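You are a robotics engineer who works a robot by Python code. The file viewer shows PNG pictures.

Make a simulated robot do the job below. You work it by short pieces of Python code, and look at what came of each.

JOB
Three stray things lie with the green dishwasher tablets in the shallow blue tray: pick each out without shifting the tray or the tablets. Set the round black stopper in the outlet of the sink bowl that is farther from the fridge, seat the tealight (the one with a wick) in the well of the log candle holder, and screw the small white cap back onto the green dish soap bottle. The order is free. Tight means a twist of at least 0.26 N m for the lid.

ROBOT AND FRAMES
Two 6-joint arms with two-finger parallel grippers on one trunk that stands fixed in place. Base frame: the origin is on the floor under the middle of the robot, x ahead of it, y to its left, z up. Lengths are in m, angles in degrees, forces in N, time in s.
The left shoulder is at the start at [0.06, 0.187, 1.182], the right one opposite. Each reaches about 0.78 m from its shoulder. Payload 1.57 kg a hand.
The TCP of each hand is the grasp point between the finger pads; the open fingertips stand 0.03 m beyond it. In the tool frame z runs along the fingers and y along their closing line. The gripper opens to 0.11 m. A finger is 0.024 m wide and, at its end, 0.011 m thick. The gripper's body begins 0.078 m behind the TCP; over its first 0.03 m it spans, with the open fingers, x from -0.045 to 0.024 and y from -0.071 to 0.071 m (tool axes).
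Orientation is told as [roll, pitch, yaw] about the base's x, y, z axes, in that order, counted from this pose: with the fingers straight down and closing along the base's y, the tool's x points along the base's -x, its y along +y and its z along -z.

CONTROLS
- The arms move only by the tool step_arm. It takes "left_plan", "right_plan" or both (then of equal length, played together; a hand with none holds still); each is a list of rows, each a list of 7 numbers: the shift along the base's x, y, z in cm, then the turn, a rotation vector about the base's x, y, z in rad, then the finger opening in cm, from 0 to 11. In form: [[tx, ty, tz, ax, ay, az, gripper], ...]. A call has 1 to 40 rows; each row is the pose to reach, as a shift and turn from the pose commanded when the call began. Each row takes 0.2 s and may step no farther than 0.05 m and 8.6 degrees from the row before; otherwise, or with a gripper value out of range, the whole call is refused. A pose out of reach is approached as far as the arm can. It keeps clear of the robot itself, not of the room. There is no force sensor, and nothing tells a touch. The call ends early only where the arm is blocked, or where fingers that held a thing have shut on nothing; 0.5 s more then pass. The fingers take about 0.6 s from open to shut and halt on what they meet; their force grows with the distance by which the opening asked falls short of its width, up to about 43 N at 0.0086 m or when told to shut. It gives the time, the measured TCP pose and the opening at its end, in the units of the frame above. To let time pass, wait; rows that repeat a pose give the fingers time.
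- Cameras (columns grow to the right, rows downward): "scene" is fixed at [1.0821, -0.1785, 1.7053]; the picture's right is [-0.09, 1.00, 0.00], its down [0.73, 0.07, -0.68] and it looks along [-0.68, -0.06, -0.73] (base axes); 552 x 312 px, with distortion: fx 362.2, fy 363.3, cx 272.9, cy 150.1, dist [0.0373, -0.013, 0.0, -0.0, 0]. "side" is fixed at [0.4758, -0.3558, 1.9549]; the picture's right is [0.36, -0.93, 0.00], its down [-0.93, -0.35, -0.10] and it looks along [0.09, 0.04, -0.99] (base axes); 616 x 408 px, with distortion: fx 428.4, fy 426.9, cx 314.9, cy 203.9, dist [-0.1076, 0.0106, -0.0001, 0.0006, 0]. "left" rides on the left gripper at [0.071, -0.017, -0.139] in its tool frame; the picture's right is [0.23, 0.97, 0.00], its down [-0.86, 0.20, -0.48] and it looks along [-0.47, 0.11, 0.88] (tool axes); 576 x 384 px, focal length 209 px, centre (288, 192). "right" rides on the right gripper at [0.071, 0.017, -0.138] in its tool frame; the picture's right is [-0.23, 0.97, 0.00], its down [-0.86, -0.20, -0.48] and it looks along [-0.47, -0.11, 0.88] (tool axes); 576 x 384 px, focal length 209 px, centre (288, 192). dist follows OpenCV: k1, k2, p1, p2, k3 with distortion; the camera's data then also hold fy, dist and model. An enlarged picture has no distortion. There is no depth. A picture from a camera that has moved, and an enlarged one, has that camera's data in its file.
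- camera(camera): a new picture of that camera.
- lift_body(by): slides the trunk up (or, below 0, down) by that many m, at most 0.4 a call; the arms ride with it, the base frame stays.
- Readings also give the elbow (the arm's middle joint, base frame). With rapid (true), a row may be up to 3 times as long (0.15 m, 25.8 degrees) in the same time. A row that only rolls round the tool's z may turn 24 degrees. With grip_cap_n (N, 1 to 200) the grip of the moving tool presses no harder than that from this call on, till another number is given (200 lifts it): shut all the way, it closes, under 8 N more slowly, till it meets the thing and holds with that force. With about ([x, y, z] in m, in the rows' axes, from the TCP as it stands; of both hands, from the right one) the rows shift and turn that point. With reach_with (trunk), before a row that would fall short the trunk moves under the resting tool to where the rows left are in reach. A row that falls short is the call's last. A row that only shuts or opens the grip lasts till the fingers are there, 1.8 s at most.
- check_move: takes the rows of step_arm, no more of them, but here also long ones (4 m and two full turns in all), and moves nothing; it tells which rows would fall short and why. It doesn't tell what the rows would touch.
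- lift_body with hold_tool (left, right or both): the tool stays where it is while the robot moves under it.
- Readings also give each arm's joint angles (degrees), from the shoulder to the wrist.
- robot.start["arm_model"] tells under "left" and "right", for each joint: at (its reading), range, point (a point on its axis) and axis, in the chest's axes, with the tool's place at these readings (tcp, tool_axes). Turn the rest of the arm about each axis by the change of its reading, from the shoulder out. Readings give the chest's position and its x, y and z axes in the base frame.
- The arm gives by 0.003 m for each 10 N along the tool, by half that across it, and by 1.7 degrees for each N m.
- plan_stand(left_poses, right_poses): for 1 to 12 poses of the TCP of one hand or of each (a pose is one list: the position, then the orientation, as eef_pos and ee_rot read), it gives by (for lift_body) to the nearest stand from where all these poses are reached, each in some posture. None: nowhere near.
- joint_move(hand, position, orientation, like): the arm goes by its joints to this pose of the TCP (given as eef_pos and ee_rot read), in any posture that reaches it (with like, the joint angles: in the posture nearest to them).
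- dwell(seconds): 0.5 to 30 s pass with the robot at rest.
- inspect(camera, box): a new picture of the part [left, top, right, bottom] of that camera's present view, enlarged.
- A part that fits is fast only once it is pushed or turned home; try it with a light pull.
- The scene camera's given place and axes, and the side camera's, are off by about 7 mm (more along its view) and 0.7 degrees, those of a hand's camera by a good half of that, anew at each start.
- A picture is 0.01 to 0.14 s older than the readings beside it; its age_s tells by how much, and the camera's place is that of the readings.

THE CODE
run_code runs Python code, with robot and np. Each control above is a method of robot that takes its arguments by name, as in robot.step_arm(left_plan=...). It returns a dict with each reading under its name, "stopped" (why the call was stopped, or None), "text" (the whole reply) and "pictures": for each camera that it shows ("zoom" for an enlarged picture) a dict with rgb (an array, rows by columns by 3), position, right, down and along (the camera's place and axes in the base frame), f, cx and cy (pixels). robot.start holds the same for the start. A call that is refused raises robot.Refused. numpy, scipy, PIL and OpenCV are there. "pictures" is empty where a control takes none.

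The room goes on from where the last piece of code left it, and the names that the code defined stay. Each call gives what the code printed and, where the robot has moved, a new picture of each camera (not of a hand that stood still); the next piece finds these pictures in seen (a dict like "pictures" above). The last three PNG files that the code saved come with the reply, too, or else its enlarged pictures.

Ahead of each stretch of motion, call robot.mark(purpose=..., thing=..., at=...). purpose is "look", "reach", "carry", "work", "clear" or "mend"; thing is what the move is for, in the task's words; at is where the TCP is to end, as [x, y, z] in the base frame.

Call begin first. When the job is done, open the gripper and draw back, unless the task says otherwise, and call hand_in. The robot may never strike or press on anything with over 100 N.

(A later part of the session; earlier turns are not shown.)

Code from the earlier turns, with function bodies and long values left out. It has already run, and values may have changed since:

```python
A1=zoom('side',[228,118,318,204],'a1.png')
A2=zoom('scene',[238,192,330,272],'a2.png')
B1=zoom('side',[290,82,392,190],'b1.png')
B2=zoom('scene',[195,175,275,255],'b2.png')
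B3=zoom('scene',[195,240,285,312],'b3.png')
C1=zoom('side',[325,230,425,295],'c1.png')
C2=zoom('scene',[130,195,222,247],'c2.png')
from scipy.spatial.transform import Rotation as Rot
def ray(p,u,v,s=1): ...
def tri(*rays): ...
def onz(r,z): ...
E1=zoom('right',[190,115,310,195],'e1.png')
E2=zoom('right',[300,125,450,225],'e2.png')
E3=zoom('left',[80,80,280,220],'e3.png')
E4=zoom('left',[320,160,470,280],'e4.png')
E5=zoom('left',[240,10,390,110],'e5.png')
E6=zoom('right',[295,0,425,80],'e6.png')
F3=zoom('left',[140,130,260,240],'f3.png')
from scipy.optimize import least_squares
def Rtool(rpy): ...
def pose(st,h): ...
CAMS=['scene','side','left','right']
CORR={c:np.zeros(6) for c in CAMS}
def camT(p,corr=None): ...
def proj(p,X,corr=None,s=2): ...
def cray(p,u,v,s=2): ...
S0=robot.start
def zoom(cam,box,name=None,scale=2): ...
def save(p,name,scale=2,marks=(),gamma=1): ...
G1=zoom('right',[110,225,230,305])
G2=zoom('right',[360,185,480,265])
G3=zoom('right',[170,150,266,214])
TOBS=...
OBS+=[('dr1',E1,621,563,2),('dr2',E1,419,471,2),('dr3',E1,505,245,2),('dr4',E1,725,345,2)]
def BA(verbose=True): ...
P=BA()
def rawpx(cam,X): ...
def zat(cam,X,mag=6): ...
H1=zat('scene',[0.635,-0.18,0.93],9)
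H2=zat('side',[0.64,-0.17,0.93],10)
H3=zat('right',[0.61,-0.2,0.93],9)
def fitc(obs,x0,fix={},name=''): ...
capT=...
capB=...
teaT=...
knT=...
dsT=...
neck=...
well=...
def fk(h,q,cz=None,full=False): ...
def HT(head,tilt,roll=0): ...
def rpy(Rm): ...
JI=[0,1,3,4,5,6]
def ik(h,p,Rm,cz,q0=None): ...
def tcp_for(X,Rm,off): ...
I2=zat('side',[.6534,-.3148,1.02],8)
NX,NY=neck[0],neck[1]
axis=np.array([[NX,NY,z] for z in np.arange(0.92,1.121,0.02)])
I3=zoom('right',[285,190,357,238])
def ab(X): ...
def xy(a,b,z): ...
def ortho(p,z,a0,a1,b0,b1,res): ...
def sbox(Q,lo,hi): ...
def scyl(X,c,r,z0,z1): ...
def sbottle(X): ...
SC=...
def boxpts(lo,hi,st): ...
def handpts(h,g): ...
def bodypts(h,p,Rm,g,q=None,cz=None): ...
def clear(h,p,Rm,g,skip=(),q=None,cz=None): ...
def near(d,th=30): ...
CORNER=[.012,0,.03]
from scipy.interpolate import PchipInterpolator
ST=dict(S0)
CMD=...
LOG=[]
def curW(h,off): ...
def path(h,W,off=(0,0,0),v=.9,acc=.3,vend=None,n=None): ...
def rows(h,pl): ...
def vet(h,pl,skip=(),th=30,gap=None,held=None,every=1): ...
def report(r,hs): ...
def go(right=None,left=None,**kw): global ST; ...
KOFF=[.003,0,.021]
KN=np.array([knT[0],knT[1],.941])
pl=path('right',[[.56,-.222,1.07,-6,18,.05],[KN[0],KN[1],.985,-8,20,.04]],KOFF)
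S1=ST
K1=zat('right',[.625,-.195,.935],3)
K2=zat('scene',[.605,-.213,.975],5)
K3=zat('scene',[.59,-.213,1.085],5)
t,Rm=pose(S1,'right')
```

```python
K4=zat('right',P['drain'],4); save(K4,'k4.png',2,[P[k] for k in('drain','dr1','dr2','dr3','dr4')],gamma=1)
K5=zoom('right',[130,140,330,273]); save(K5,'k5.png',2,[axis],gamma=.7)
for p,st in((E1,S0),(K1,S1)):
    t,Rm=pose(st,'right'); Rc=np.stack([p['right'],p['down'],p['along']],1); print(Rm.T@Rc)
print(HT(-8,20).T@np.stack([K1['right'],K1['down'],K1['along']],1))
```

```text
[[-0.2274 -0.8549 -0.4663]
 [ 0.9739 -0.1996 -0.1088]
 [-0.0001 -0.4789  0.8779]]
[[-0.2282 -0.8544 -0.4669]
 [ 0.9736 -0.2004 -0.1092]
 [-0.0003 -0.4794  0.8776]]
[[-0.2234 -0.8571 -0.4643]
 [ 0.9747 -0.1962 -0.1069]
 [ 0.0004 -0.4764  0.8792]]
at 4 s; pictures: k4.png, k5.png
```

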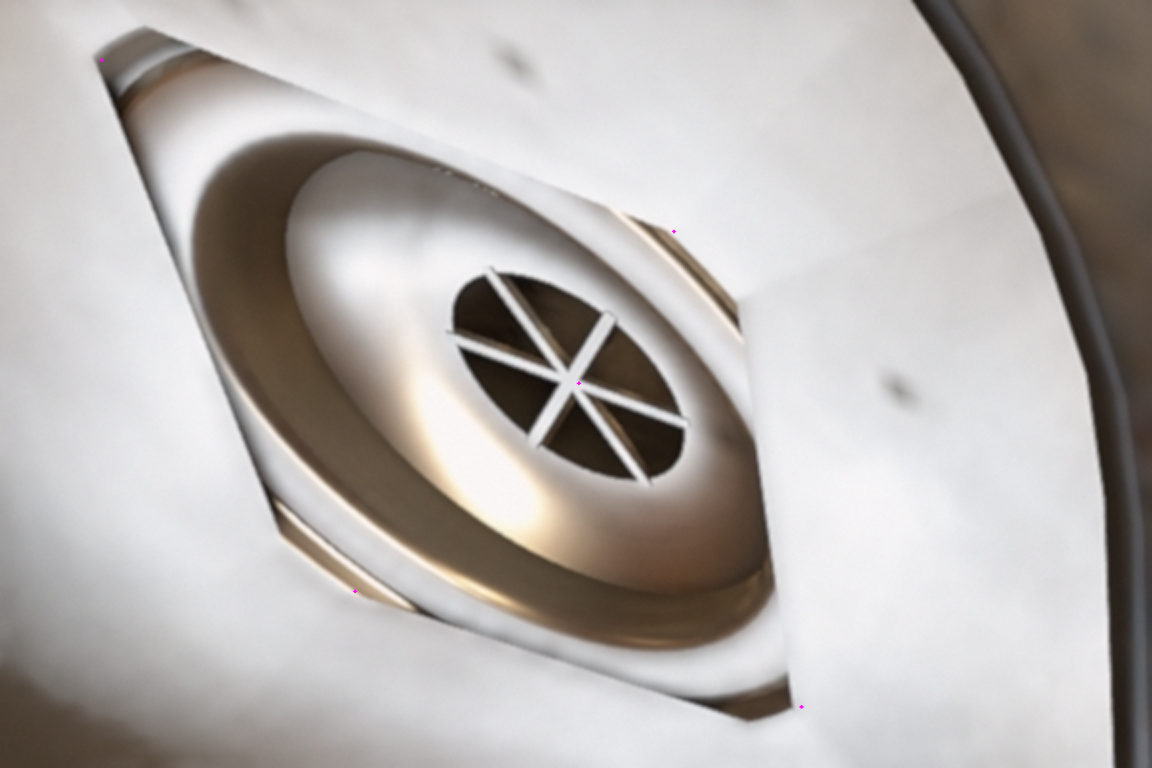

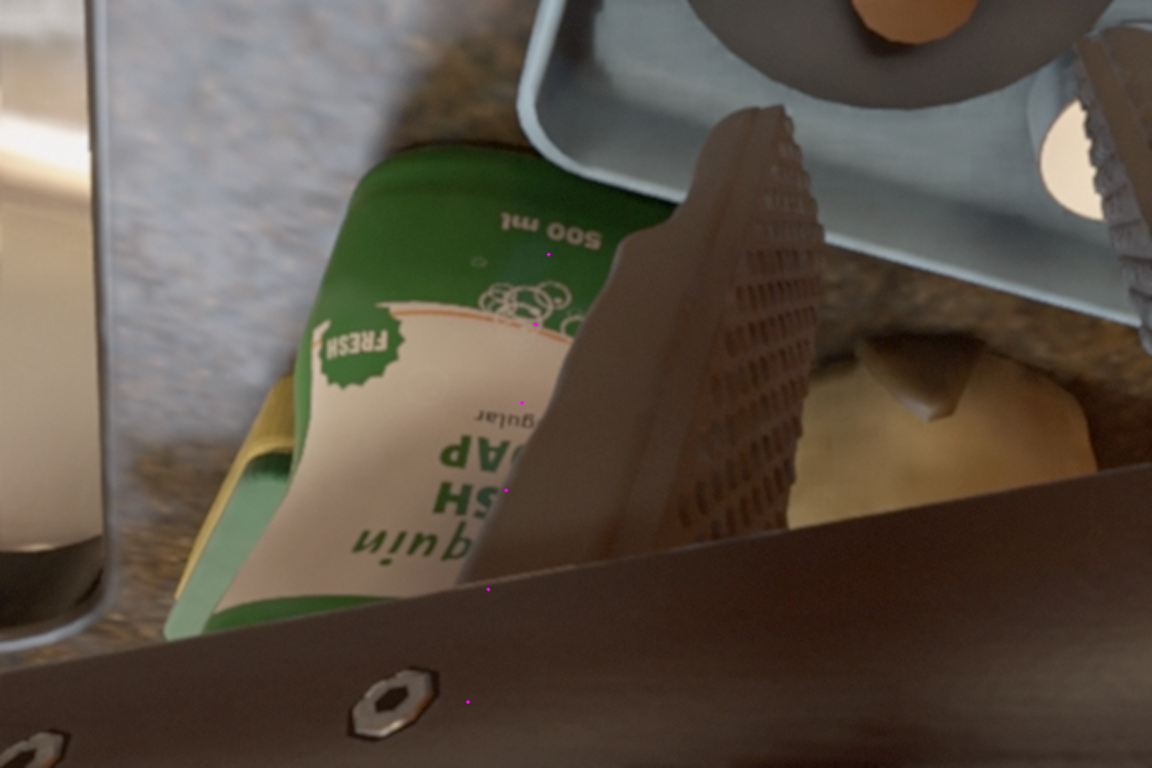

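```python
STATES={0:S0,1:S1}
for p in (E1,E2,E3,E4,E5,E6,F3,G1,G2,G3,H3,I3): p['sid']=0
for p in (K1,K4,K5): p['sid']=1
def sid_of(st): return [k for k,v in STATES.items() if v is st][0]
MOUNT={}
for h,p,m in(('left',E3,[.071,-.017,-.139]),('right',E1,[.0718,.0177,-.1393])):
    t,Rm=pose(S0,h); Rc=Rm.T@np.stack([p['right'],p['down'],p['along']],1); U,_,Vt=np.linalg.svd(Rc); MOUNT[h]=(np.array(m),U@Vt)
def tpose(h,sid,corr=None):
    t,Rm=pose(STATES[sid],h); d=(corr or CORR).get((h,sid))
    if d is None: return t,Rm
    return t+d[:3],Rot.from_rotvec(d[3:]).as_matrix()@Rm
def camT(p,corr=None):
    c=(corr or CORR)[p['cam']]
    if p['cam'] in MOUNT and 'sid' in p:
        t,Rt=tpose(p['cam'],p['sid'],corr); m,Rc=MOUNT[p['cam']]; o=t+Rt@m; Rm=Rt@Rc
    else:
        Rm=np.stack([p['right'],p['down'],p['along']],1); U,_,Vt=np.linalg.svd(Rm); Rm=U@Vt; o=np.array(p['position'])
    return o+Rm@c[:3],Rm@Rot.from_rotvec(c[3:]).as_matrix()
def cursid():
    if not any(v is ST for v in STATES.values()): STATES[len(STATES)]=ST
    return sid_of(ST)
def zoom(cam,box,name=None,scale=2):
    r=robot.inspect(camera=cam,box=[int(round(b)) for b in box])
    p=r['pictures']['zoom']; p['cam']=cam; p['sid']=cursid()
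    if name: save(p,name,scale)
    return p
def BA(verbose=True):
    names=sorted({o[0] for o in OBS}); 
    free=[n for n in names if not (n[0]=='s' and n[1] in 'FB')]
    keys=CAMS+sorted({(o[1]['cam'],o[1]['sid']) for o in OBS if o[1]['cam'] in MOUNT}|{(o[0],sid_of(o[1])) for o in TOBS})
    X0=[tri(*[cray(p,u,v) for k,p,u,v,s in OBS if k==n])[0] for n in free]
    NC=6*len(keys)
    g0=[0.19,-0.19,0.17,0.242,0.0114,0.03,0.0,0.0232,0.0232,0.0253,0.0462,-0.0868]; NG=NC+len(g0)
    x0=np.concatenate([np.concatenate([CORR.get(c,np.zeros(6)) for c in keys]),g0,np.ravel(X0)])
    def unpack(x):
        corr={c:x[6*i:6*i+6] for i,c in enumerate(keys)}
        xf,xb,yb,zb=x[NC:NC+4]
        P={n:x[NG+3*i:NG+3+3*i] for i,n in enumerate(free)}
        P.update(sFL=np.array([xf,yb,zb]),sFR=np.array([xf,-yb,zb]),sBL=np.array([xb,yb,zb]),sBR=np.array([xb,-yb,zb]))
        return corr,P,x[NC+4:NG]
    def res(x):
        corr,P,(w,zt,dg,xs1,xs2,y1,y2,zs)=unpack(x); r=[]; cc={}; tc={}
        def pj(p,X):
            k=(p['cam'],p.get('sid') if p['cam'] in MOUNT else 0)
            if k not in cc: cc[k]=camT(p,corr)
            o,Rm=cc[k]; q=(X-o)@Rm
            return 2*np.array([q[0]/q[2]*p['f']+p['cx'],q[1]/q[2]*p['f']+p['cy']])
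        for k,p,u,v,s in OBS: r+=list((pj(p,P[k])-[u,v])/s)
        for h,st,d,p,u,v,s in TOBS:
            k=(h,sid_of(st))
            if k not in tc: tc[k]=tpose(*k,corr)
            t,Rm=tc[k]
            if d[0]=='s': q=[xs1 if d[1]>0 else -xs2,np.sign(d[2])*(y1 if abs(d[2])==1 else y2),zs]
            else: q=[d[0]*w,d[1]*(st[h+'_finger_gap']/2+dg),zt]
            r+=list((pj(p,t+Rm@q)-[u,v])/s)
        for c in keys:
            if c in CAMS:
                k=1 if c in('scene','side') else .6
                r+=list(corr[c]/(k*np.array([.006,.006,.015,.007,.007,.007])))
            else: r+=list(corr[c]/np.array([.0006]*3+[.002]*3))
        r+=[(w-.0115)/.001,(zt-.03)/.0007,dg/.0007,(xs1-xs2)/.0003,(x[NC]+x[NC+1])/.005]
        r+=[P[n][2]/.002 for n in free if n[0]=='k' and n[1].isdigit()]
        return np.array(r)
    sol=least_squares(res,x0,x_scale=0.003,loss='soft_l1',f_scale=2,max_nfev=12)
    corr,P,tp=unpack(sol.x); CORR.update(corr); P['tool']=tp
    cov=np.linalg.inv(sol.jac.T@sol.jac); sd=np.sqrt(np.diag(cov))
    r=res(sol.x)
    if verbose:
        for c in keys: print(c,(corr[c][:3]*1000).round(2),np.degrees(corr[c][3:]).round(2))
        print(sol.x[NC:NG],'rms',np.sqrt(np.mean(r**2)))
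        for i,n in enumerate(free):
            if n[:2] not in('ta',) and not n[-1].isdigit(): print(n,P[n],(sd[NG+3*i:NG+3+3*i]*1000).round(1))
        for i,o in enumerate(OBS+TOBS):
            if np.abs(r[2*i:2*i+2]).max()>1.8: print('big',o[0],o[-4]['cam'],o[-3:],r[2*i:2*i+2])
    return P
OBS+=[('drain',K4,570,380,3),('dr3',K4,96,55,5),('dr1',K4,793,707,4),('knob',K1,427,365,2),('cap',K1,836,352,3),
('ctab1',K1,880,218,3),('ctab1',H1,806,136,2),('ctab1',H2,346,555,2),('ctab2',K1,942,250,3),('ctab2',H1,874,204,2),('ctab2',H2,300,453,2)]
TOBS+=[('right',S1,('s',-1,-2),K3,351,261,1.5),('right',S1,('s',-1,-1),K3,444,278,1.5),('right',S1,('s',-1,1),K3,672,320,1.5),('right',S1,('s',-1,2),K3,767,337,1.5),
('right',S1,(-1,-1),K2,453,344,2),('right',S1,(-1,1),K2,622,379,2),('right',S1,(1,-1),K1,288,487,3),('right',S1,(1,1),K1,592,421,3)]
P=BA()
def circles():
    global capT,capB,teaT,knT,dsT,neck,well,NX,NY
    capT=fitc([(H1,[(735,131),(622,225),(851,235),(735,331),(655,160),(820,300),(655,300)]),(H2,[(460,312),(335,435),(585,435),(460,557),(370,347),(548,520)]),(K1,[(805,438),(934,325),(890,407),(750,415)])],[.628,-.156,.945,.015],name='capT')
    capB=fitc([(H1,[(728,437),(645,403),(812,405),(616,345),(843,345)]),(H2,[(490,600),(608,480),(570,567),(425,583)]),(H3,[(875,308),(757,405),(790,345)]),(K1,[(810,179),(740,206),(696,285),(860,193)])],[.628,-.156,.92,.015],name='capB')
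    teaT=fitc([(H1,[(465,359),(319,490),(610,495),(465,624),(362,398),(565,398),(570,585),(360,582)]),(H2,[(825,136),(673,287),(977,287),(825,438),(717,181),(933,394)]),(K1,[(554,540),(612,607),(592,480),(570,585)])],[.66,-.19,.935,.019],name='teaT')
    knT=fitc([(H1,[(238,50),(387,50),(313,114),(262,97),(365,97)]),(H2,[(837,691),(754,773),(920,773)]),(H3,[(525,378),(441,447),(587,425),(505,497)]),(K1,[(432,306),(360,370),(494,358),(423,422)])],[.606,-.214,.944,.01],name='knT')
    dsT=fitc([(H1,[(8,140),(619,140),(300,413),(130,360),(540,325)]),(A1,[(502,540),(827,540),(665,379),(665,701)]),(A2,[(467,131)]),(H3,[(520,99),(757,290),(690,470),(240,540),(172,390)]),(K1,[(153,255),(676,240),(400,491),(420,8)])],[.606,-.214,.92,.04],name='dsT')
    neck=fitc([(B2,[(442,62),(393,102),(492,95),(442,139),(408,74),(478,124)]),(I2,[(638,169),(539,268),(737,266),(638,364),(568,336),(707,336)])],[.653,-.315,1.118,.012],name='neck')
    well=fitc([(B3,[(515,179),(421,270),(602,258),(508,352),(448,207),(575,325)]),(B1,[(503,157),(436,223),(571,223),(503,289)])],[.77,-.275,1.007,.02],name='well')
    NX,NY=neck[:2]
circles()
```

```text
scene [ 5.23 -0.85  3.04] [-0.45  0.04 -0.14]
side [-0.68  2.62  2.24] [-0.18  0.25  0.04]
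left [ 0.4   1.31 -3.25] [-0.34 -0.2  -0.07]
right [-5.02  5.02 13.82] [-0.04 -0.19 -0.28]
('left', 0) [ 0.28  0.14 -0.12] [ 0.06  0.01 -0.02]
('right', 0) [-0.03 -0.08  0.42] [ 0.05 -0.01 -0.  ]
('right', 1) [-0.13  0.02 -0.38] [-0.02 -0.07  0.02]
[ 0.1902 -0.191   0.1705  0.243   0.0113  0.0301  0.0008  0.0232  0.0231  0.0253  0.0461 -0.0867] rms 0.4800830469831953
cap [ 0.6282 -0.1558  0.9449] [0.7 0.5 1.1]
disc [ 0.6057 -0.2139  0.9208] [0.9 0.7 2. ]
drain [ 0.4915 -0.5336  0.6789] [0.9 0.8 1.4]
knob [ 0.606  -0.214   0.9449] [0.6 0.5 1. ]
neck [ 0.6533 -0.315   1.1189] [0.9 0.7 1.6]
well [ 0.7708 -0.2752  1.0075] [0.8 0.6 1.4]
wick [ 0.6627 -0.1894  0.9371] [0.9 0.7 1.5]
big ctab1 right (880, 218, 3) [-2.9249 -0.4631]
big right side (789, 318, 4) [-2.1053  0.029 ]
capT [ 0.6283 -0.1561  0.9452  0.015 ] rms mm 0.18
capB [ 0.6285 -0.156   0.9191  0.0154] rms mm 0.18
teaT [ 0.6631 -0.1891  0.9343  0.0188] rms mm 0.13
knT [ 0.606  -0.214   0.9451  0.01  ] rms mm 0.18
dsT [ 0.6059 -0.2141  0.9228  0.0419] rms mm 0.23
neck [ 0.6533 -0.3149  1.1186  0.0123] rms mm 0.13
well [ 0.7707 -0.2751  1.0078  0.0205] rms mm 0.11
at 4 s; pictures: none, as the robot has not moved
```

```python
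KN=np.array([knT[0],knT[1],.9415])
pl=path('right',[[KN[0],KN[1],KN[2],-8,20,.034]],KOFF,v=.5,acc=.2)
w=pl[-1]; print(near(clear('right',w['p'],HT(w['hd'],w['tl']),w['g'])))
pl+=[dict(w,g=0.)]
r=go(right=pl,grip_cap_n=25); S2=ST
L1=zat('right',KN,3); save(L1,'l1.png',2,[knT[:3]],gamma=.7)
L2=zat('scene',KN,6); save(L2,'l2.png',2,[knT[:3]],gamma=.7)
```

```text
{'counter': 16.0, 'tray': 12.0, 'cap': 17.0, 'tea': 17.8, 'stop': 6.0}
right tcp [ 0.6017 -0.2138  0.9622] err mm [ 0.  -0.4 -0.1] fk err [-1.8  0.6  1.7] rot err [ 0.19 -0.03  0.27] gap 0.0207 [1.8, 51.9, 0.0, 79.2, -4.1, 28.9, 9.3]
t 6.0 stopped None chest [0.0017, -0.0009, 1.1818]
at 6 s; pictures: scene, right, side, l1.png, l2.png
```

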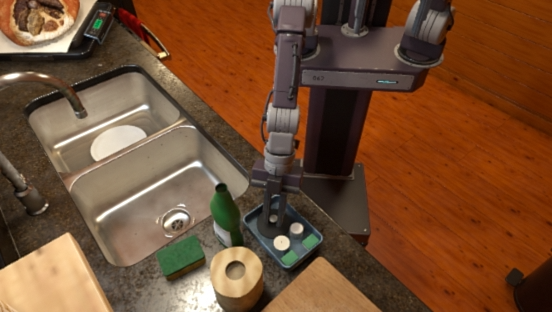

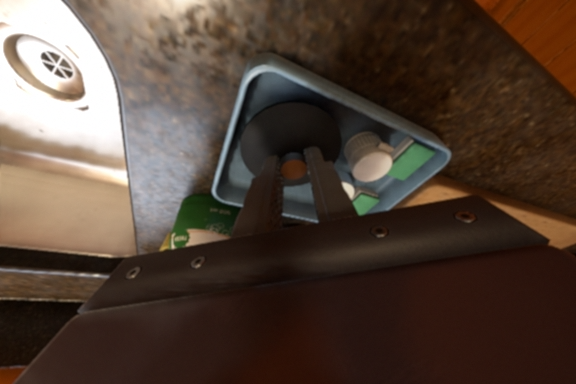

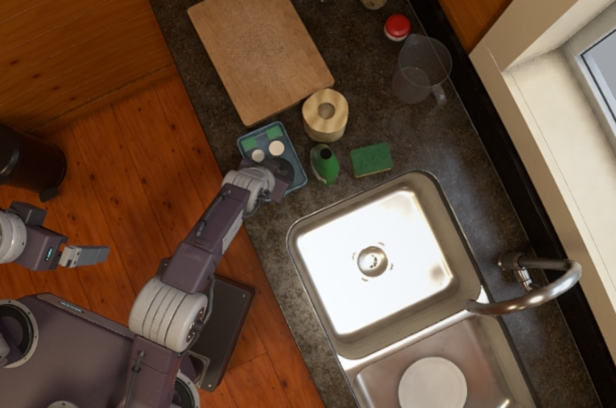

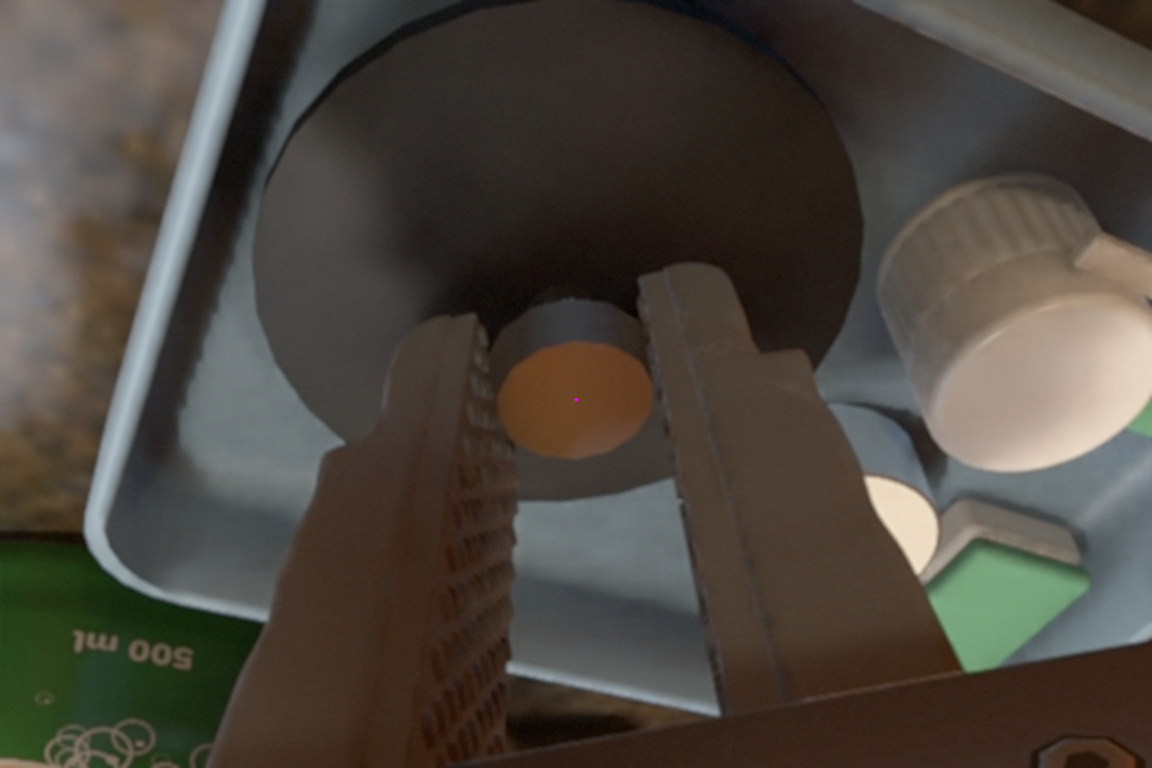

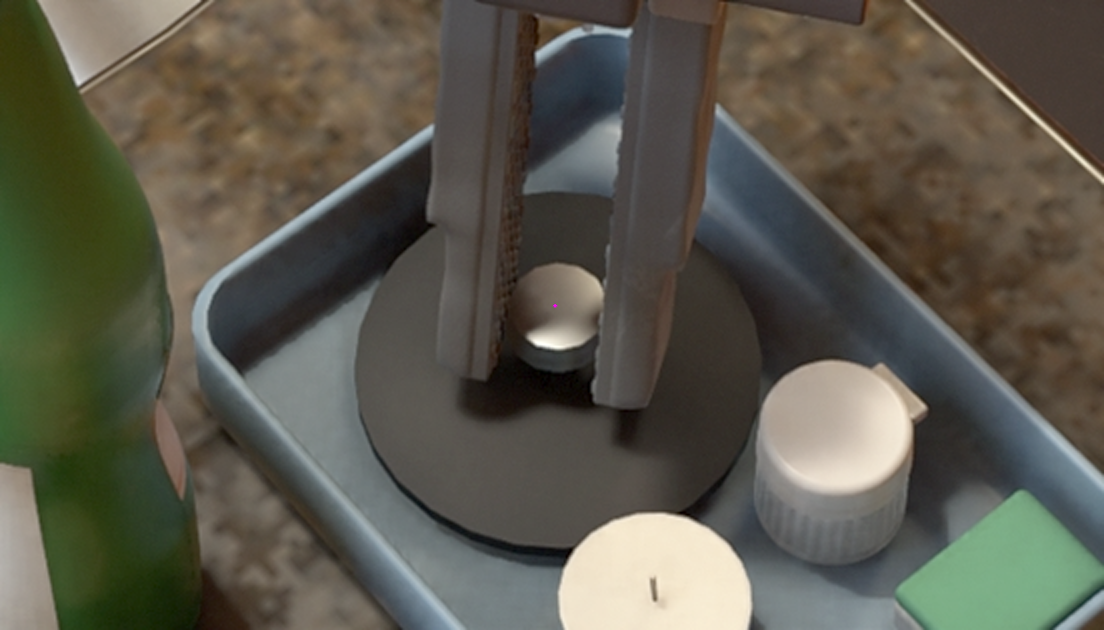

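```python
def ring(c,r,z,n=24): t=np.linspace(0,2*np.pi,n,endpoint=False); return np.stack([c[0]+r*np.cos(t),c[1]+r*np.sin(t),np.full(n,z)],1)
def intool(h,X): c=CMD[h]; return (X-c['p'])@HT(c['hd'],c['tl'])
HS=intool('right',np.r_[ring(dsT,.042,.923),ring(dsT,.04,.918)])
DR=P['drain']
pl=path('right',[[KN[0],KN[1],.975,-8,20,0],[.565,-.24,1.015,-11,20,0],[.525,-.34,1.02,-20,20,0],[.50,-.48,.975,-34,20,0],[DR[0],DR[1],.86,-39,20,0],[DR[0],DR[1],.745,-39,20,0]],KOFF)
vet('right',pl,skip=('stop',),th=45,gap=.021,held=HS)
```

```text
0 [ 0.602 -0.213  0.969] -8 20 0.0 [ 2. 52. 78. -4. 30.  9.]  {'counter': 23.0, 'tray': 19.0, 'cap': 23.5, 'tea': 22.0} {'counter': 11.0, 'tray': 4.0, 'tab1': 44.5, 'tab2': 44.6, 'cap': 5.4, 'tea': 2.3, 'bottle': 37.8}
1 [ 0.602 -0.213  0.99 ] -8 20 0.0 [ 2. 49. 78. -4. 33.  9.]  {'counter': 44.0, 'tray': 24.5, 'cap': 29.7, 'tea': 37.6} {'counter': 32.0, 'tray': 6.0, 'cap': 7.4, 'tea': 13.2, 'bottle': 37.8}
2 [ 0.587 -0.221  1.019] -9 20 0.0 [ 3. 44. 82. -4. 35.  9.]  {} {'tray': 34.5, 'cap': 35.9, 'bottle': 41.3}
3 [ 0.557 -0.244  1.037] -12 20 0.0 [ 6. 37. 91. -4. 33.  9.]  {} {}
4 [ 0.538 -0.283  1.039] -15 20 0.0 [11. 34. 95. -3. 31.  7.]  {} {'bottle': 41.0}
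5 [ 0.525 -0.324  1.041] -19 20 0.0 [16. 33. 96. -2. 31.  4.]  {} {}
6 [ 0.515 -0.367  1.038] -23 20 0.0 [21. 34. 95. -1. 31.  2.]  {} {}
7 [ 0.507 -0.408  1.029] -27 20 0.0 [26. 37. 92. -0. 31.  1.]  {} {}
8 [ 0.501 -0.448  1.013] -31 20 0.0 [30. 41. 88. -0. 31.  1.]  {} {}
9 [ 0.495 -0.484  0.99 ] -35 20 0.0 [34. 46. 84. -0. 30.  1.]  {} {}
10 [ 0.491 -0.509  0.955] -37 20 0.0 [37. 53. 80. -0. 27.  0.]  {} {}
11 [ 0.489 -0.525  0.915] -38 20 0.0 [38. 59. 76. -0. 24.  0.]  {} {}
12 [ 0.488 -0.531  0.872] -39 20 0.0 [39. 66. 73. -0. 21.  0.]  {'counter': 37.4} {}
13 [ 0.488 -0.531  0.829] -39 20 0.0 [39. 73. 68. -0. 18.  1.]  {'counter': 37.4} {}
14 [ 0.488 -0.531  0.794] -39 20 0.0 [39. 79. 64. -0. 17.  1.]  {'counter': 37.4} {}
15 [ 0.488 -0.531  0.773] -39 20 0.0 [39. 83. 60. -0. 17.  1.]  {'counter': 37.4} {'counter': 25.5}
16 [ 0.488 -0.531  0.766] -39 20 0.0 [39. 85. 58. -0. 17.  1.]  {'counter': 30.5} {'counter': 18.5}
every row is in reach
at 6 s; pictures: scene, side
```

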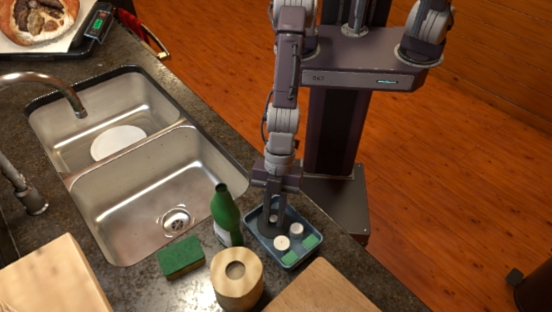

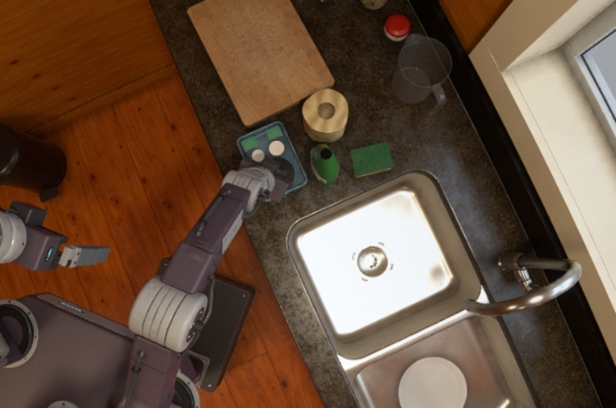

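```python
pl=path('right',[[KN[0],KN[1],.98,-8,20,0],[.565,-.24,1.02,-11,20,0],[.522,-.34,1.02,-20,20,0],[.50,-.48,.975,-34,20,0],[DR[0],DR[1],.86,-39,20,0],[DR[0],DR[1],.75,-39,20,0]],KOFF,acc=.13,vend=.25)
robot.mark(purpose='carry',thing='round black stopper',at=[float(x) for x in tcp_for([DR[0],DR[1],.71],HT(-39,20),KOFF)])
r=go(right=pl); S3=ST
M1=zat('right',[DR[0],DR[1],.715],2.5); save(M1,'m1.png',2,[ring(DR,.045,.701,48),HS[:24]@HT(-39,20).T+CMD['right']['p']]+[P[k] for k in('dr1','dr2','dr3','dr4')],gamma=.8)
M2=zat('scene',[DR[0],DR[1],.72],6); save(M2,'m2.png',2,[HS[:24]@HT(-39,20).T+CMD['right']['p']],gamma=.7)
```

```text
right tcp [ 0.4852 -0.5311  0.77  ] err mm [-2.9 -0.3 -0.8] fk err [-2.8  0.7  1.1] rot err [ 0.14  0.02 -0.07] gap 0.0207 [38.9, 82.9, 0.0, 61.0, 0.2, 16.1, 0.0]
t 10.3 stopped None chest [0.0025, -0.0022, 1.1811]
at 10 s; pictures: scene, right, side, m1.png, m2.png
```

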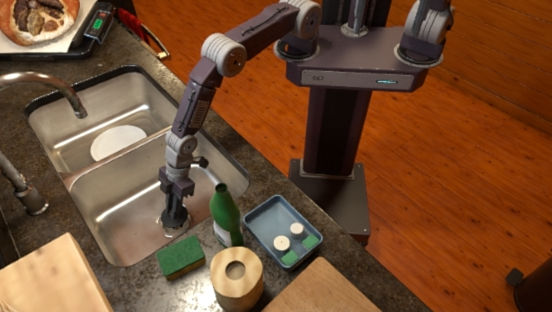

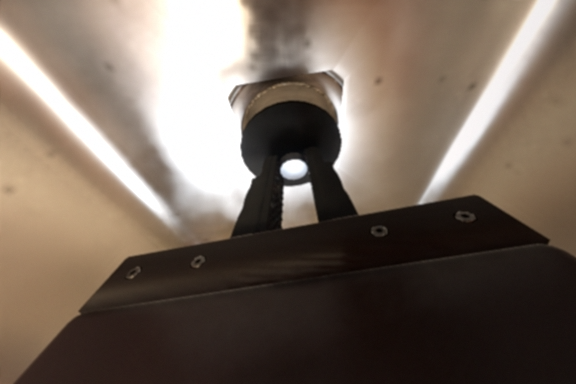

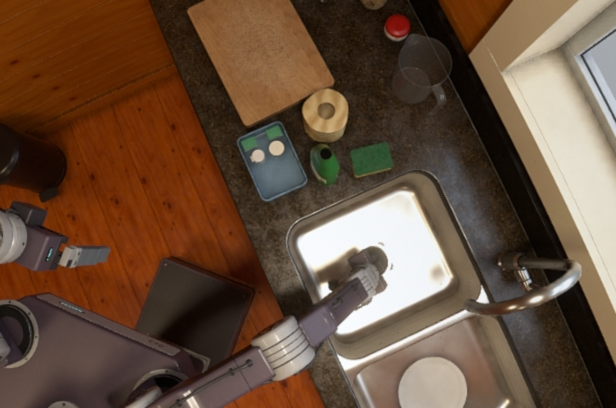

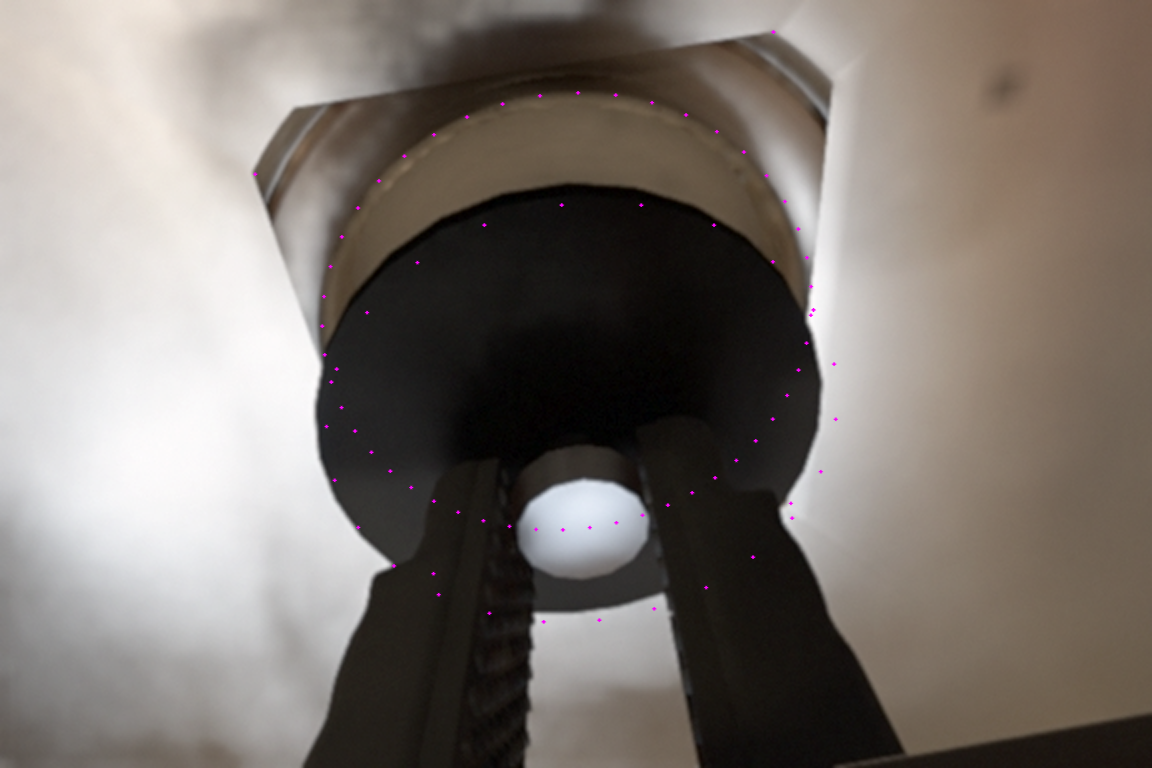

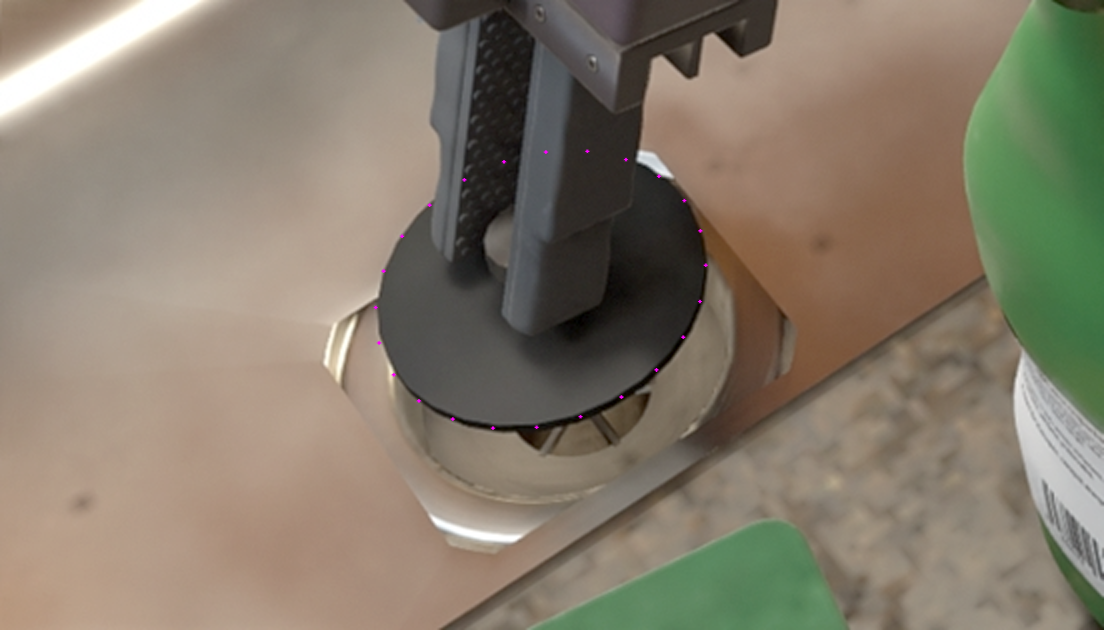

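```python
d3=fitc([(M1,[(585,189),(317,410),(822,385),(570,611),(345,510),(800,475),(400,255),(740,238)]),(M2,[(378,310),(705,260),(510,426),(410,225),(680,195),(650,372),(410,390)])],[.49,-.533,.73,.042],name='disc')
print(DR)
print('cam-derived tcp',M1['position']-pose(S3,'right')[1]@MOUNT['right'][0],CMD['right']['p'])
for k,(u,v) in dict(dr3=(254,173),dr4=(773,32)).items(): print(k,P[k],onz(cray(M1,u,v),P[k][2]))
t,Rm=pose(S3,'right'); print(proj(M2,t+Rm@[-.0231,.0253,-.0867]),proj(M2,t+Rm@[-.0231,.0461,-.0867]))
```

```text
disc [ 0.4894 -0.5343  0.7292  0.0418] rms mm 0.2
[ 0.4915 -0.5336  0.6789]
cam-derived tcp [ 0.4862 -0.5323  0.7706] [ 0.4881 -0.5308  0.7708]
dr3 [ 0.4303 -0.5372  0.7038] [ 0.4301 -0.5371  0.7038]
dr4 [ 0.4812 -0.4733  0.7031] [ 0.4812 -0.4734  0.7031]
[541.6752  13.3341] [593.9143  63.8731]
at 10 s; pictures: none, as the robot has not moved
```

```python
dr2=fitc([(C2,[(590,217),(411,370),(470,265),(680,245)]),(E1,[(470,390),(590,496),(510,470)]),(K4,[(286,240),(360,152),(325,362),(440,495),(600,577),(690,595),(303,182)])],[.49,-.534,.69,.045],name='drain low')
dr1=fitc([(K4,[(194,250),(320,133),(225,163),(260,415),(450,580),(670,648)]),(M1,[(578,92),(420,150),(730,150),(328,290)]),(E1,[(444,395),(695,410),(580,523)])],[.49,-.534,.70,.045],name='drain top')
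```

```text
drain low [ 0.4918 -0.5331  0.6861  0.0401] rms mm 0.66
drain top [ 0.4917 -0.5342  0.7009  0.0449] rms mm 0.39
at 10 s; pictures: none, as the robot has not moved
```

```python
DX=np.array([DR[0]+.0021,DR[1]+.0006])
pl=path('right',[[DX[0],DX[1],.735,-39,20,0],[DX[0],DX[1],.710,-39,20,0]],KOFF,v=.16,acc=.1,vend=.05)
r=go(right=pl); S4=ST
M3=zat('right',[DR[0],DR[1],.695],2.5); save(M3,'m1.png',2,[P[k] for k in('dr1','dr2','dr3','dr4')],gamma=.7)
M4=zat('scene',[DR[0],DR[1],.71],6); save(M4,'m2.png',2,gamma=.7)
```

```text
right tcp [ 0.4888 -0.5303  0.7495] err mm [-1.4 -0.1 18.7] fk err [-0.1 -1.8 14.6] rot err [-0.56 -0.84  0.04] gap 0.0207 [38.7, 89.3, 0.0, 53.3, -0.2, 16.8, 0.5]
t 12.2 stopped None chest [-0.0032, 0.0031, 1.1817]
at 12 s; pictures: scene, right, left, side, m1.png, m2.png
```

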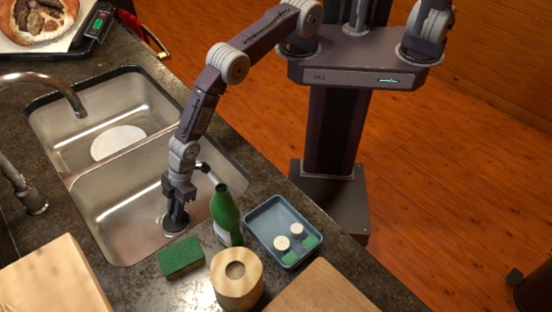

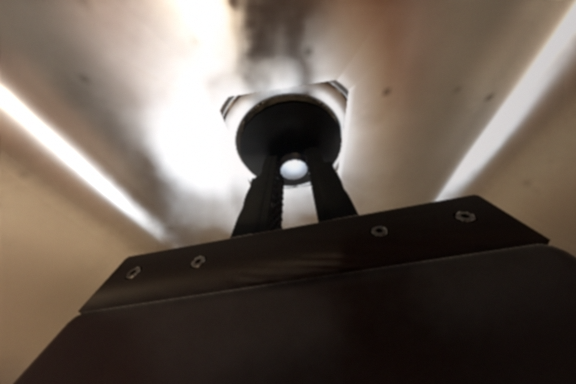

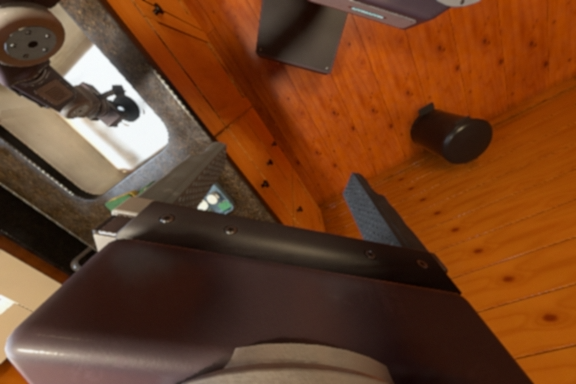

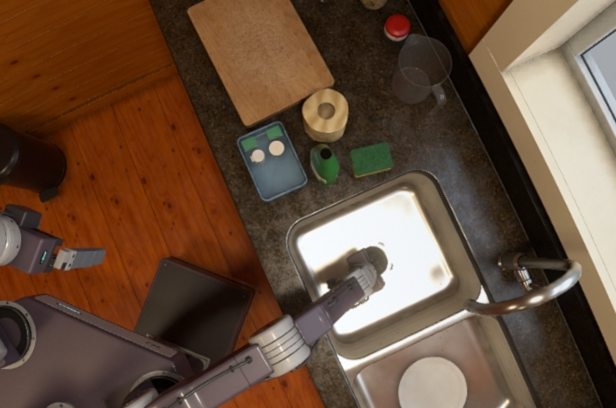

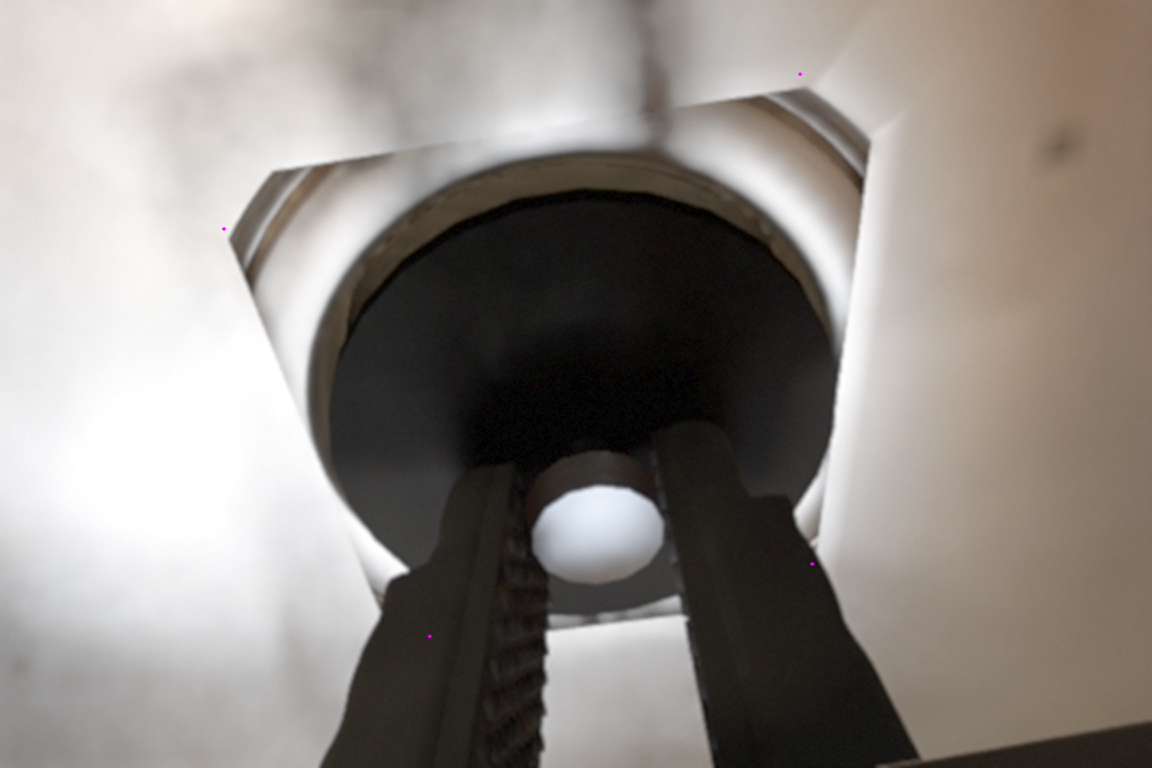

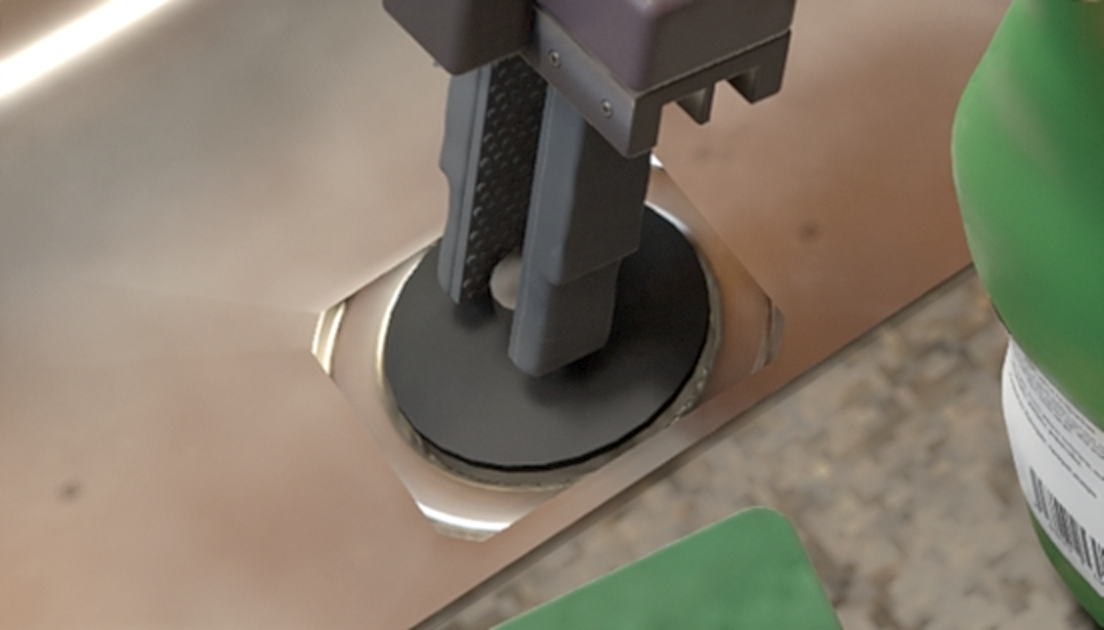

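```python
d4=fitc([(M3,[(600,193),(330,415),(836,390),(580,614),(358,515),(815,478),(412,260),(753,241)]),(M4,[(385,350),(709,305),(520,465),(415,268),(680,228),(655,414),(420,432)])],[.49,-.533,.73,.042],name='disc')
print(r['text'])
print(ik('right',CMD['right']['p'],HT(-39,20),1.1817,ST['right_joint angles']),ik('right',LOG[-2][1]['right']['p'],HT(-39,20),1.1811,ST['right_joint angles']),S3['right_joint angles'])
N1=zoom('scene',[120,90,280,240],'n1.png')
N2=zat('left',[DR[0],DR[1],.71],8); save(N2,'n2.png',2,gamma=.7)
N3=zat('side',[DR[0],DR[1],.71],6); save(N3,'n3.png',2,gamma=.7)
```

```text
disc [ 0.4927 -0.5329  0.7099  0.0418] rms mm 0.31
time: 12.2
left_eef_pos: [0.3392, 0.0078, 1.3293]
left_ee_rot: [0.0, -0.2, 0.0]
left_finger_gap: 0.1101
left_joint angles: [-32.9, 17.7, 0.0, 49.8, 0.0, 112.5, 32.9]
left_elbow: [0.158, 0.1239, 1.4426]
right_eef_pos: [0.4888, -0.5303, 0.7495]
right_ee_rot: [0.1, -21.0, -39.0]
right_finger_gap: 0.0207
right_joint angles: [38.7, 89.3, 0.0, 53.3, -0.2, 16.8, 0.5]
right_elbow: [0.2832, -0.3654, 1.1519]
right joints allow a turn about the tool's z of: [170.0, -170.0]
trunk travel left (down, up): [-0.71, 0.28]
chest position: [-0.0032, 0.0031, 1.1817]
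chest axes: [[1.0, -0.0001, 0.0033], [0.0001, 1.0, -0.003], [-0.0033, 0.003, 1.0]]
(array([38.5, 92.8,  0. , 48.6, -0.5, 18.6,  1. ]), 0.0) (array([38.7, 83.6,  0. , 59.4, -0.3, 16.9,  0.6]), 0.0) [38.9, 82.9, 0.0, 61.0, 0.2, 16.1, 0.0]
at 12 s; pictures: n1.png, n2.png, n3.png
```

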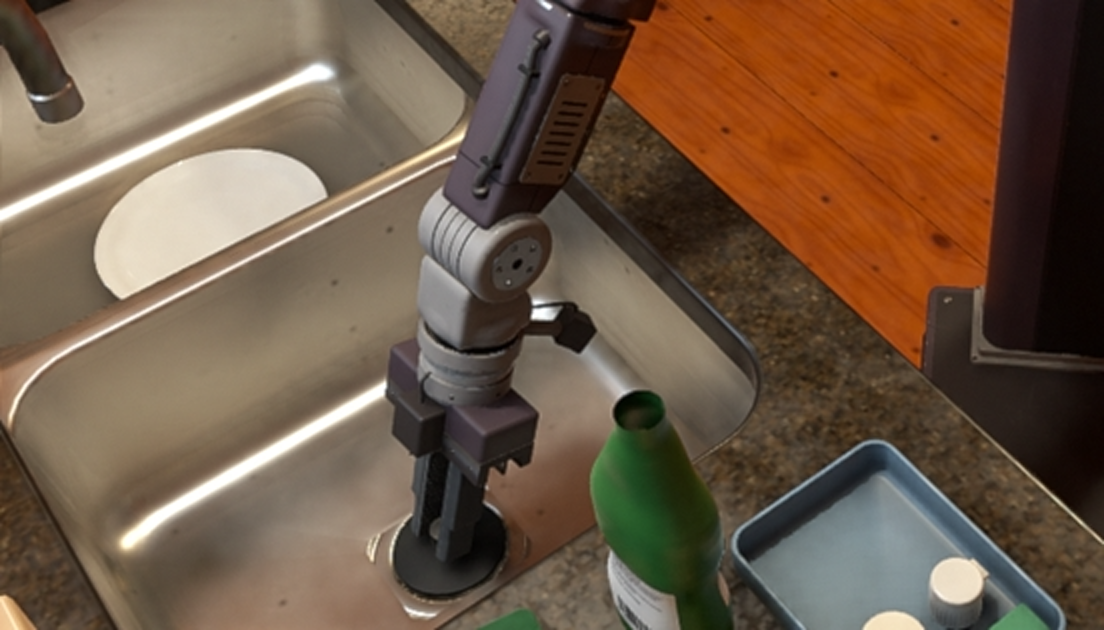

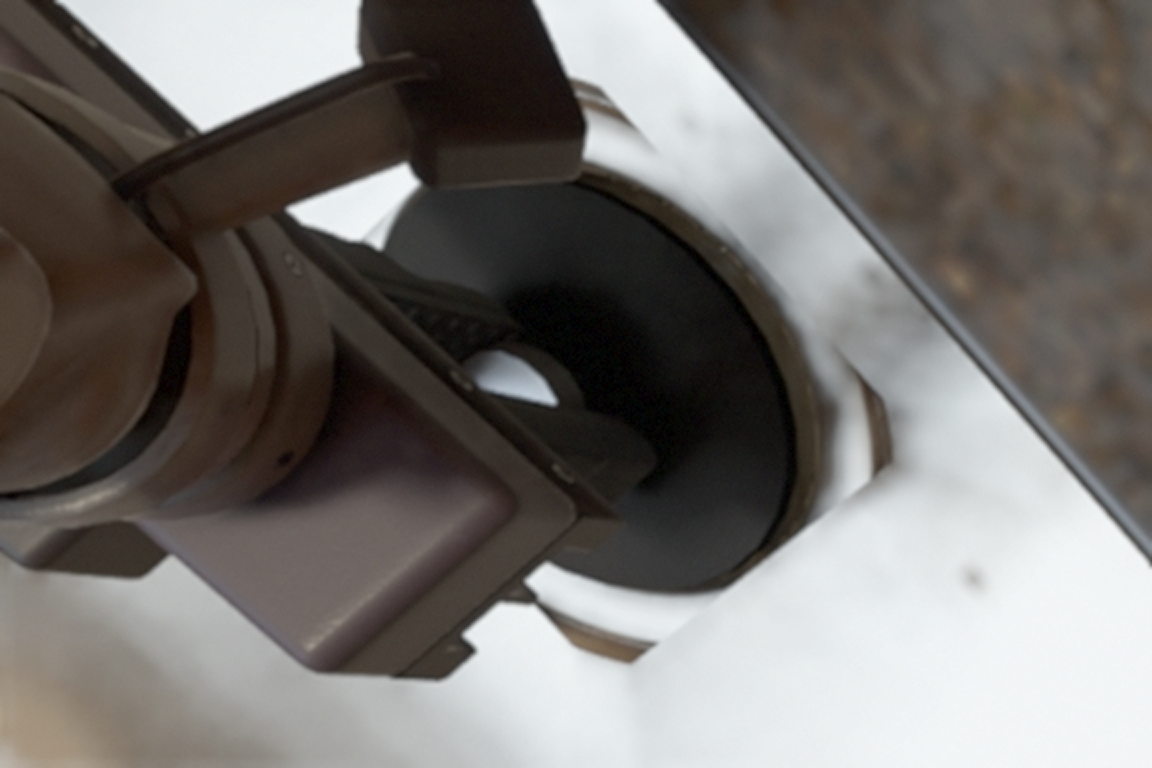

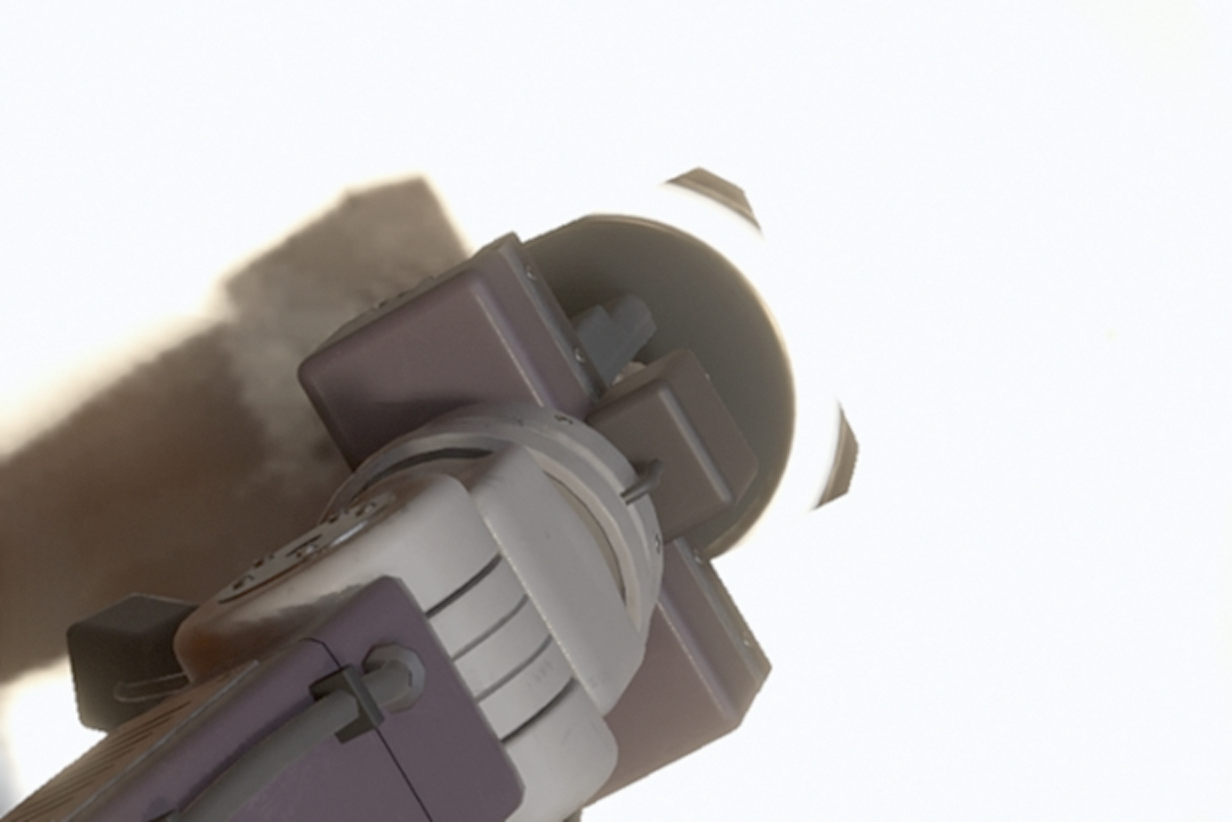

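```python
OBS+=[('dr3',M1,254,173,2),('dr4',M1,773,32,2),('dr3',M3,230,238,2),('dr4',M3,806,87,2),('dr5',M1,295,108,2),('dr5',M3,273,171,2),('dr5',E1,540,238,2),('dr5',K4,147,27,3),('dr5',C1,457,624,2),('dr5',C2,641,117,2),
('dr6',M1,832,81,2),('dr6',M3,870,139,2),('dr6',E1,737,379,2),('dr6',K4,738,304,3),('dr6',C1,343,293,2),('dr6',C2,778,331,3)]
TOBS+=[('right',S3,('s',-1,1),M2,541,13,1.5),('right',S3,('s',-1,2),M2,593,63,1.5),('right',S4,('s',-1,1),M4,556,58,1.5),('right',S4,('s',-1,2),M4,607,108,1.5),('right',S4,('s',-1,1),N3,581,355,3),('right',S4,('s',-1,2),N3,530,271,3)]
P=BA(); circles()
d4=fitc([(M3,[(600,193),(330,415),(836,390),(580,614),(358,515),(815,478),(412,260),(753,241)]),(M4,[(385,350),(709,305),(520,465),(415,268),(680,228),(655,414),(420,432)])],[.49,-.533,.73,.042],name='disc')
```

```text
scene [ 5.16 -1.1   2.5 ] [-0.46  0.03 -0.14]
side [-0.64  2.75  1.96] [-0.17  0.25  0.04]
left [ 0.44  1.33 -3.51] [-0.36 -0.22 -0.08]
right [-5.04  5.05 13.57] [-0.05 -0.19 -0.29]
('left', 0) [ 0.21  0.13 -0.16] [ 0.08  0.01 -0.02]
('right', 0) [-0.06 -0.19  0.43] [ 0.05 -0.03 -0.  ]
('right', 1) [ 0.05 -0.06 -0.37] [-0.02 -0.05  0.03]
('right', 3) [ 0.54 -0.15  0.44] [-0.   -0.03 -0.  ]
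('right', 4) [-0.76  0.35 -0.36] [-0.    0.04 -0.  ]
[ 0.1905 -0.1908  0.1706  0.2427  0.0114  0.03    0.0008  0.0232  0.0232  0.0253  0.0461 -0.0869] rms 0.4681821256282455
cap [ 0.6283 -0.1558  0.9449] [0.6 0.5 1. ]
disc [ 0.6059 -0.214   0.9209] [0.8 0.7 1.9]
drain [ 0.4916 -0.5337  0.679 ] [0.6 0.5 1.1]
knob [ 0.6061 -0.2141  0.945 ] [0.5 0.4 1. ]
neck [ 0.6534 -0.3151  1.119 ] [0.8 0.7 1.5]
well [ 0.7709 -0.2753  1.0076] [0.7 0.6 1.4]
wick [ 0.6628 -0.1895  0.9371] [0.7 0.6 1.5]
big ctab1 right (880, 218, 3) [-2.9681 -0.4244]
big right side (789, 318, 4) [-2.0275  0.0024]
capT [ 0.6285 -0.1562  0.9453  0.015 ] rms mm 0.18
capB [ 0.6287 -0.156   0.9192  0.0154] rms mm 0.19
teaT [ 0.6633 -0.1892  0.9343  0.0188] rms mm 0.13
knT [ 0.6062 -0.2141  0.9452  0.01  ] rms mm 0.17
dsT [ 0.606  -0.2141  0.9229  0.0419] rms mm 0.22
neck [ 0.6534 -0.315   1.1188  0.0123] rms mm 0.14
well [ 0.7709 -0.2753  1.0079  0.0205] rms mm 0.11
disc [ 0.4923 -0.5332  0.7089  0.042 ] rms mm 0.19
at 12 s; pictures: none, as the robot has not moved
```

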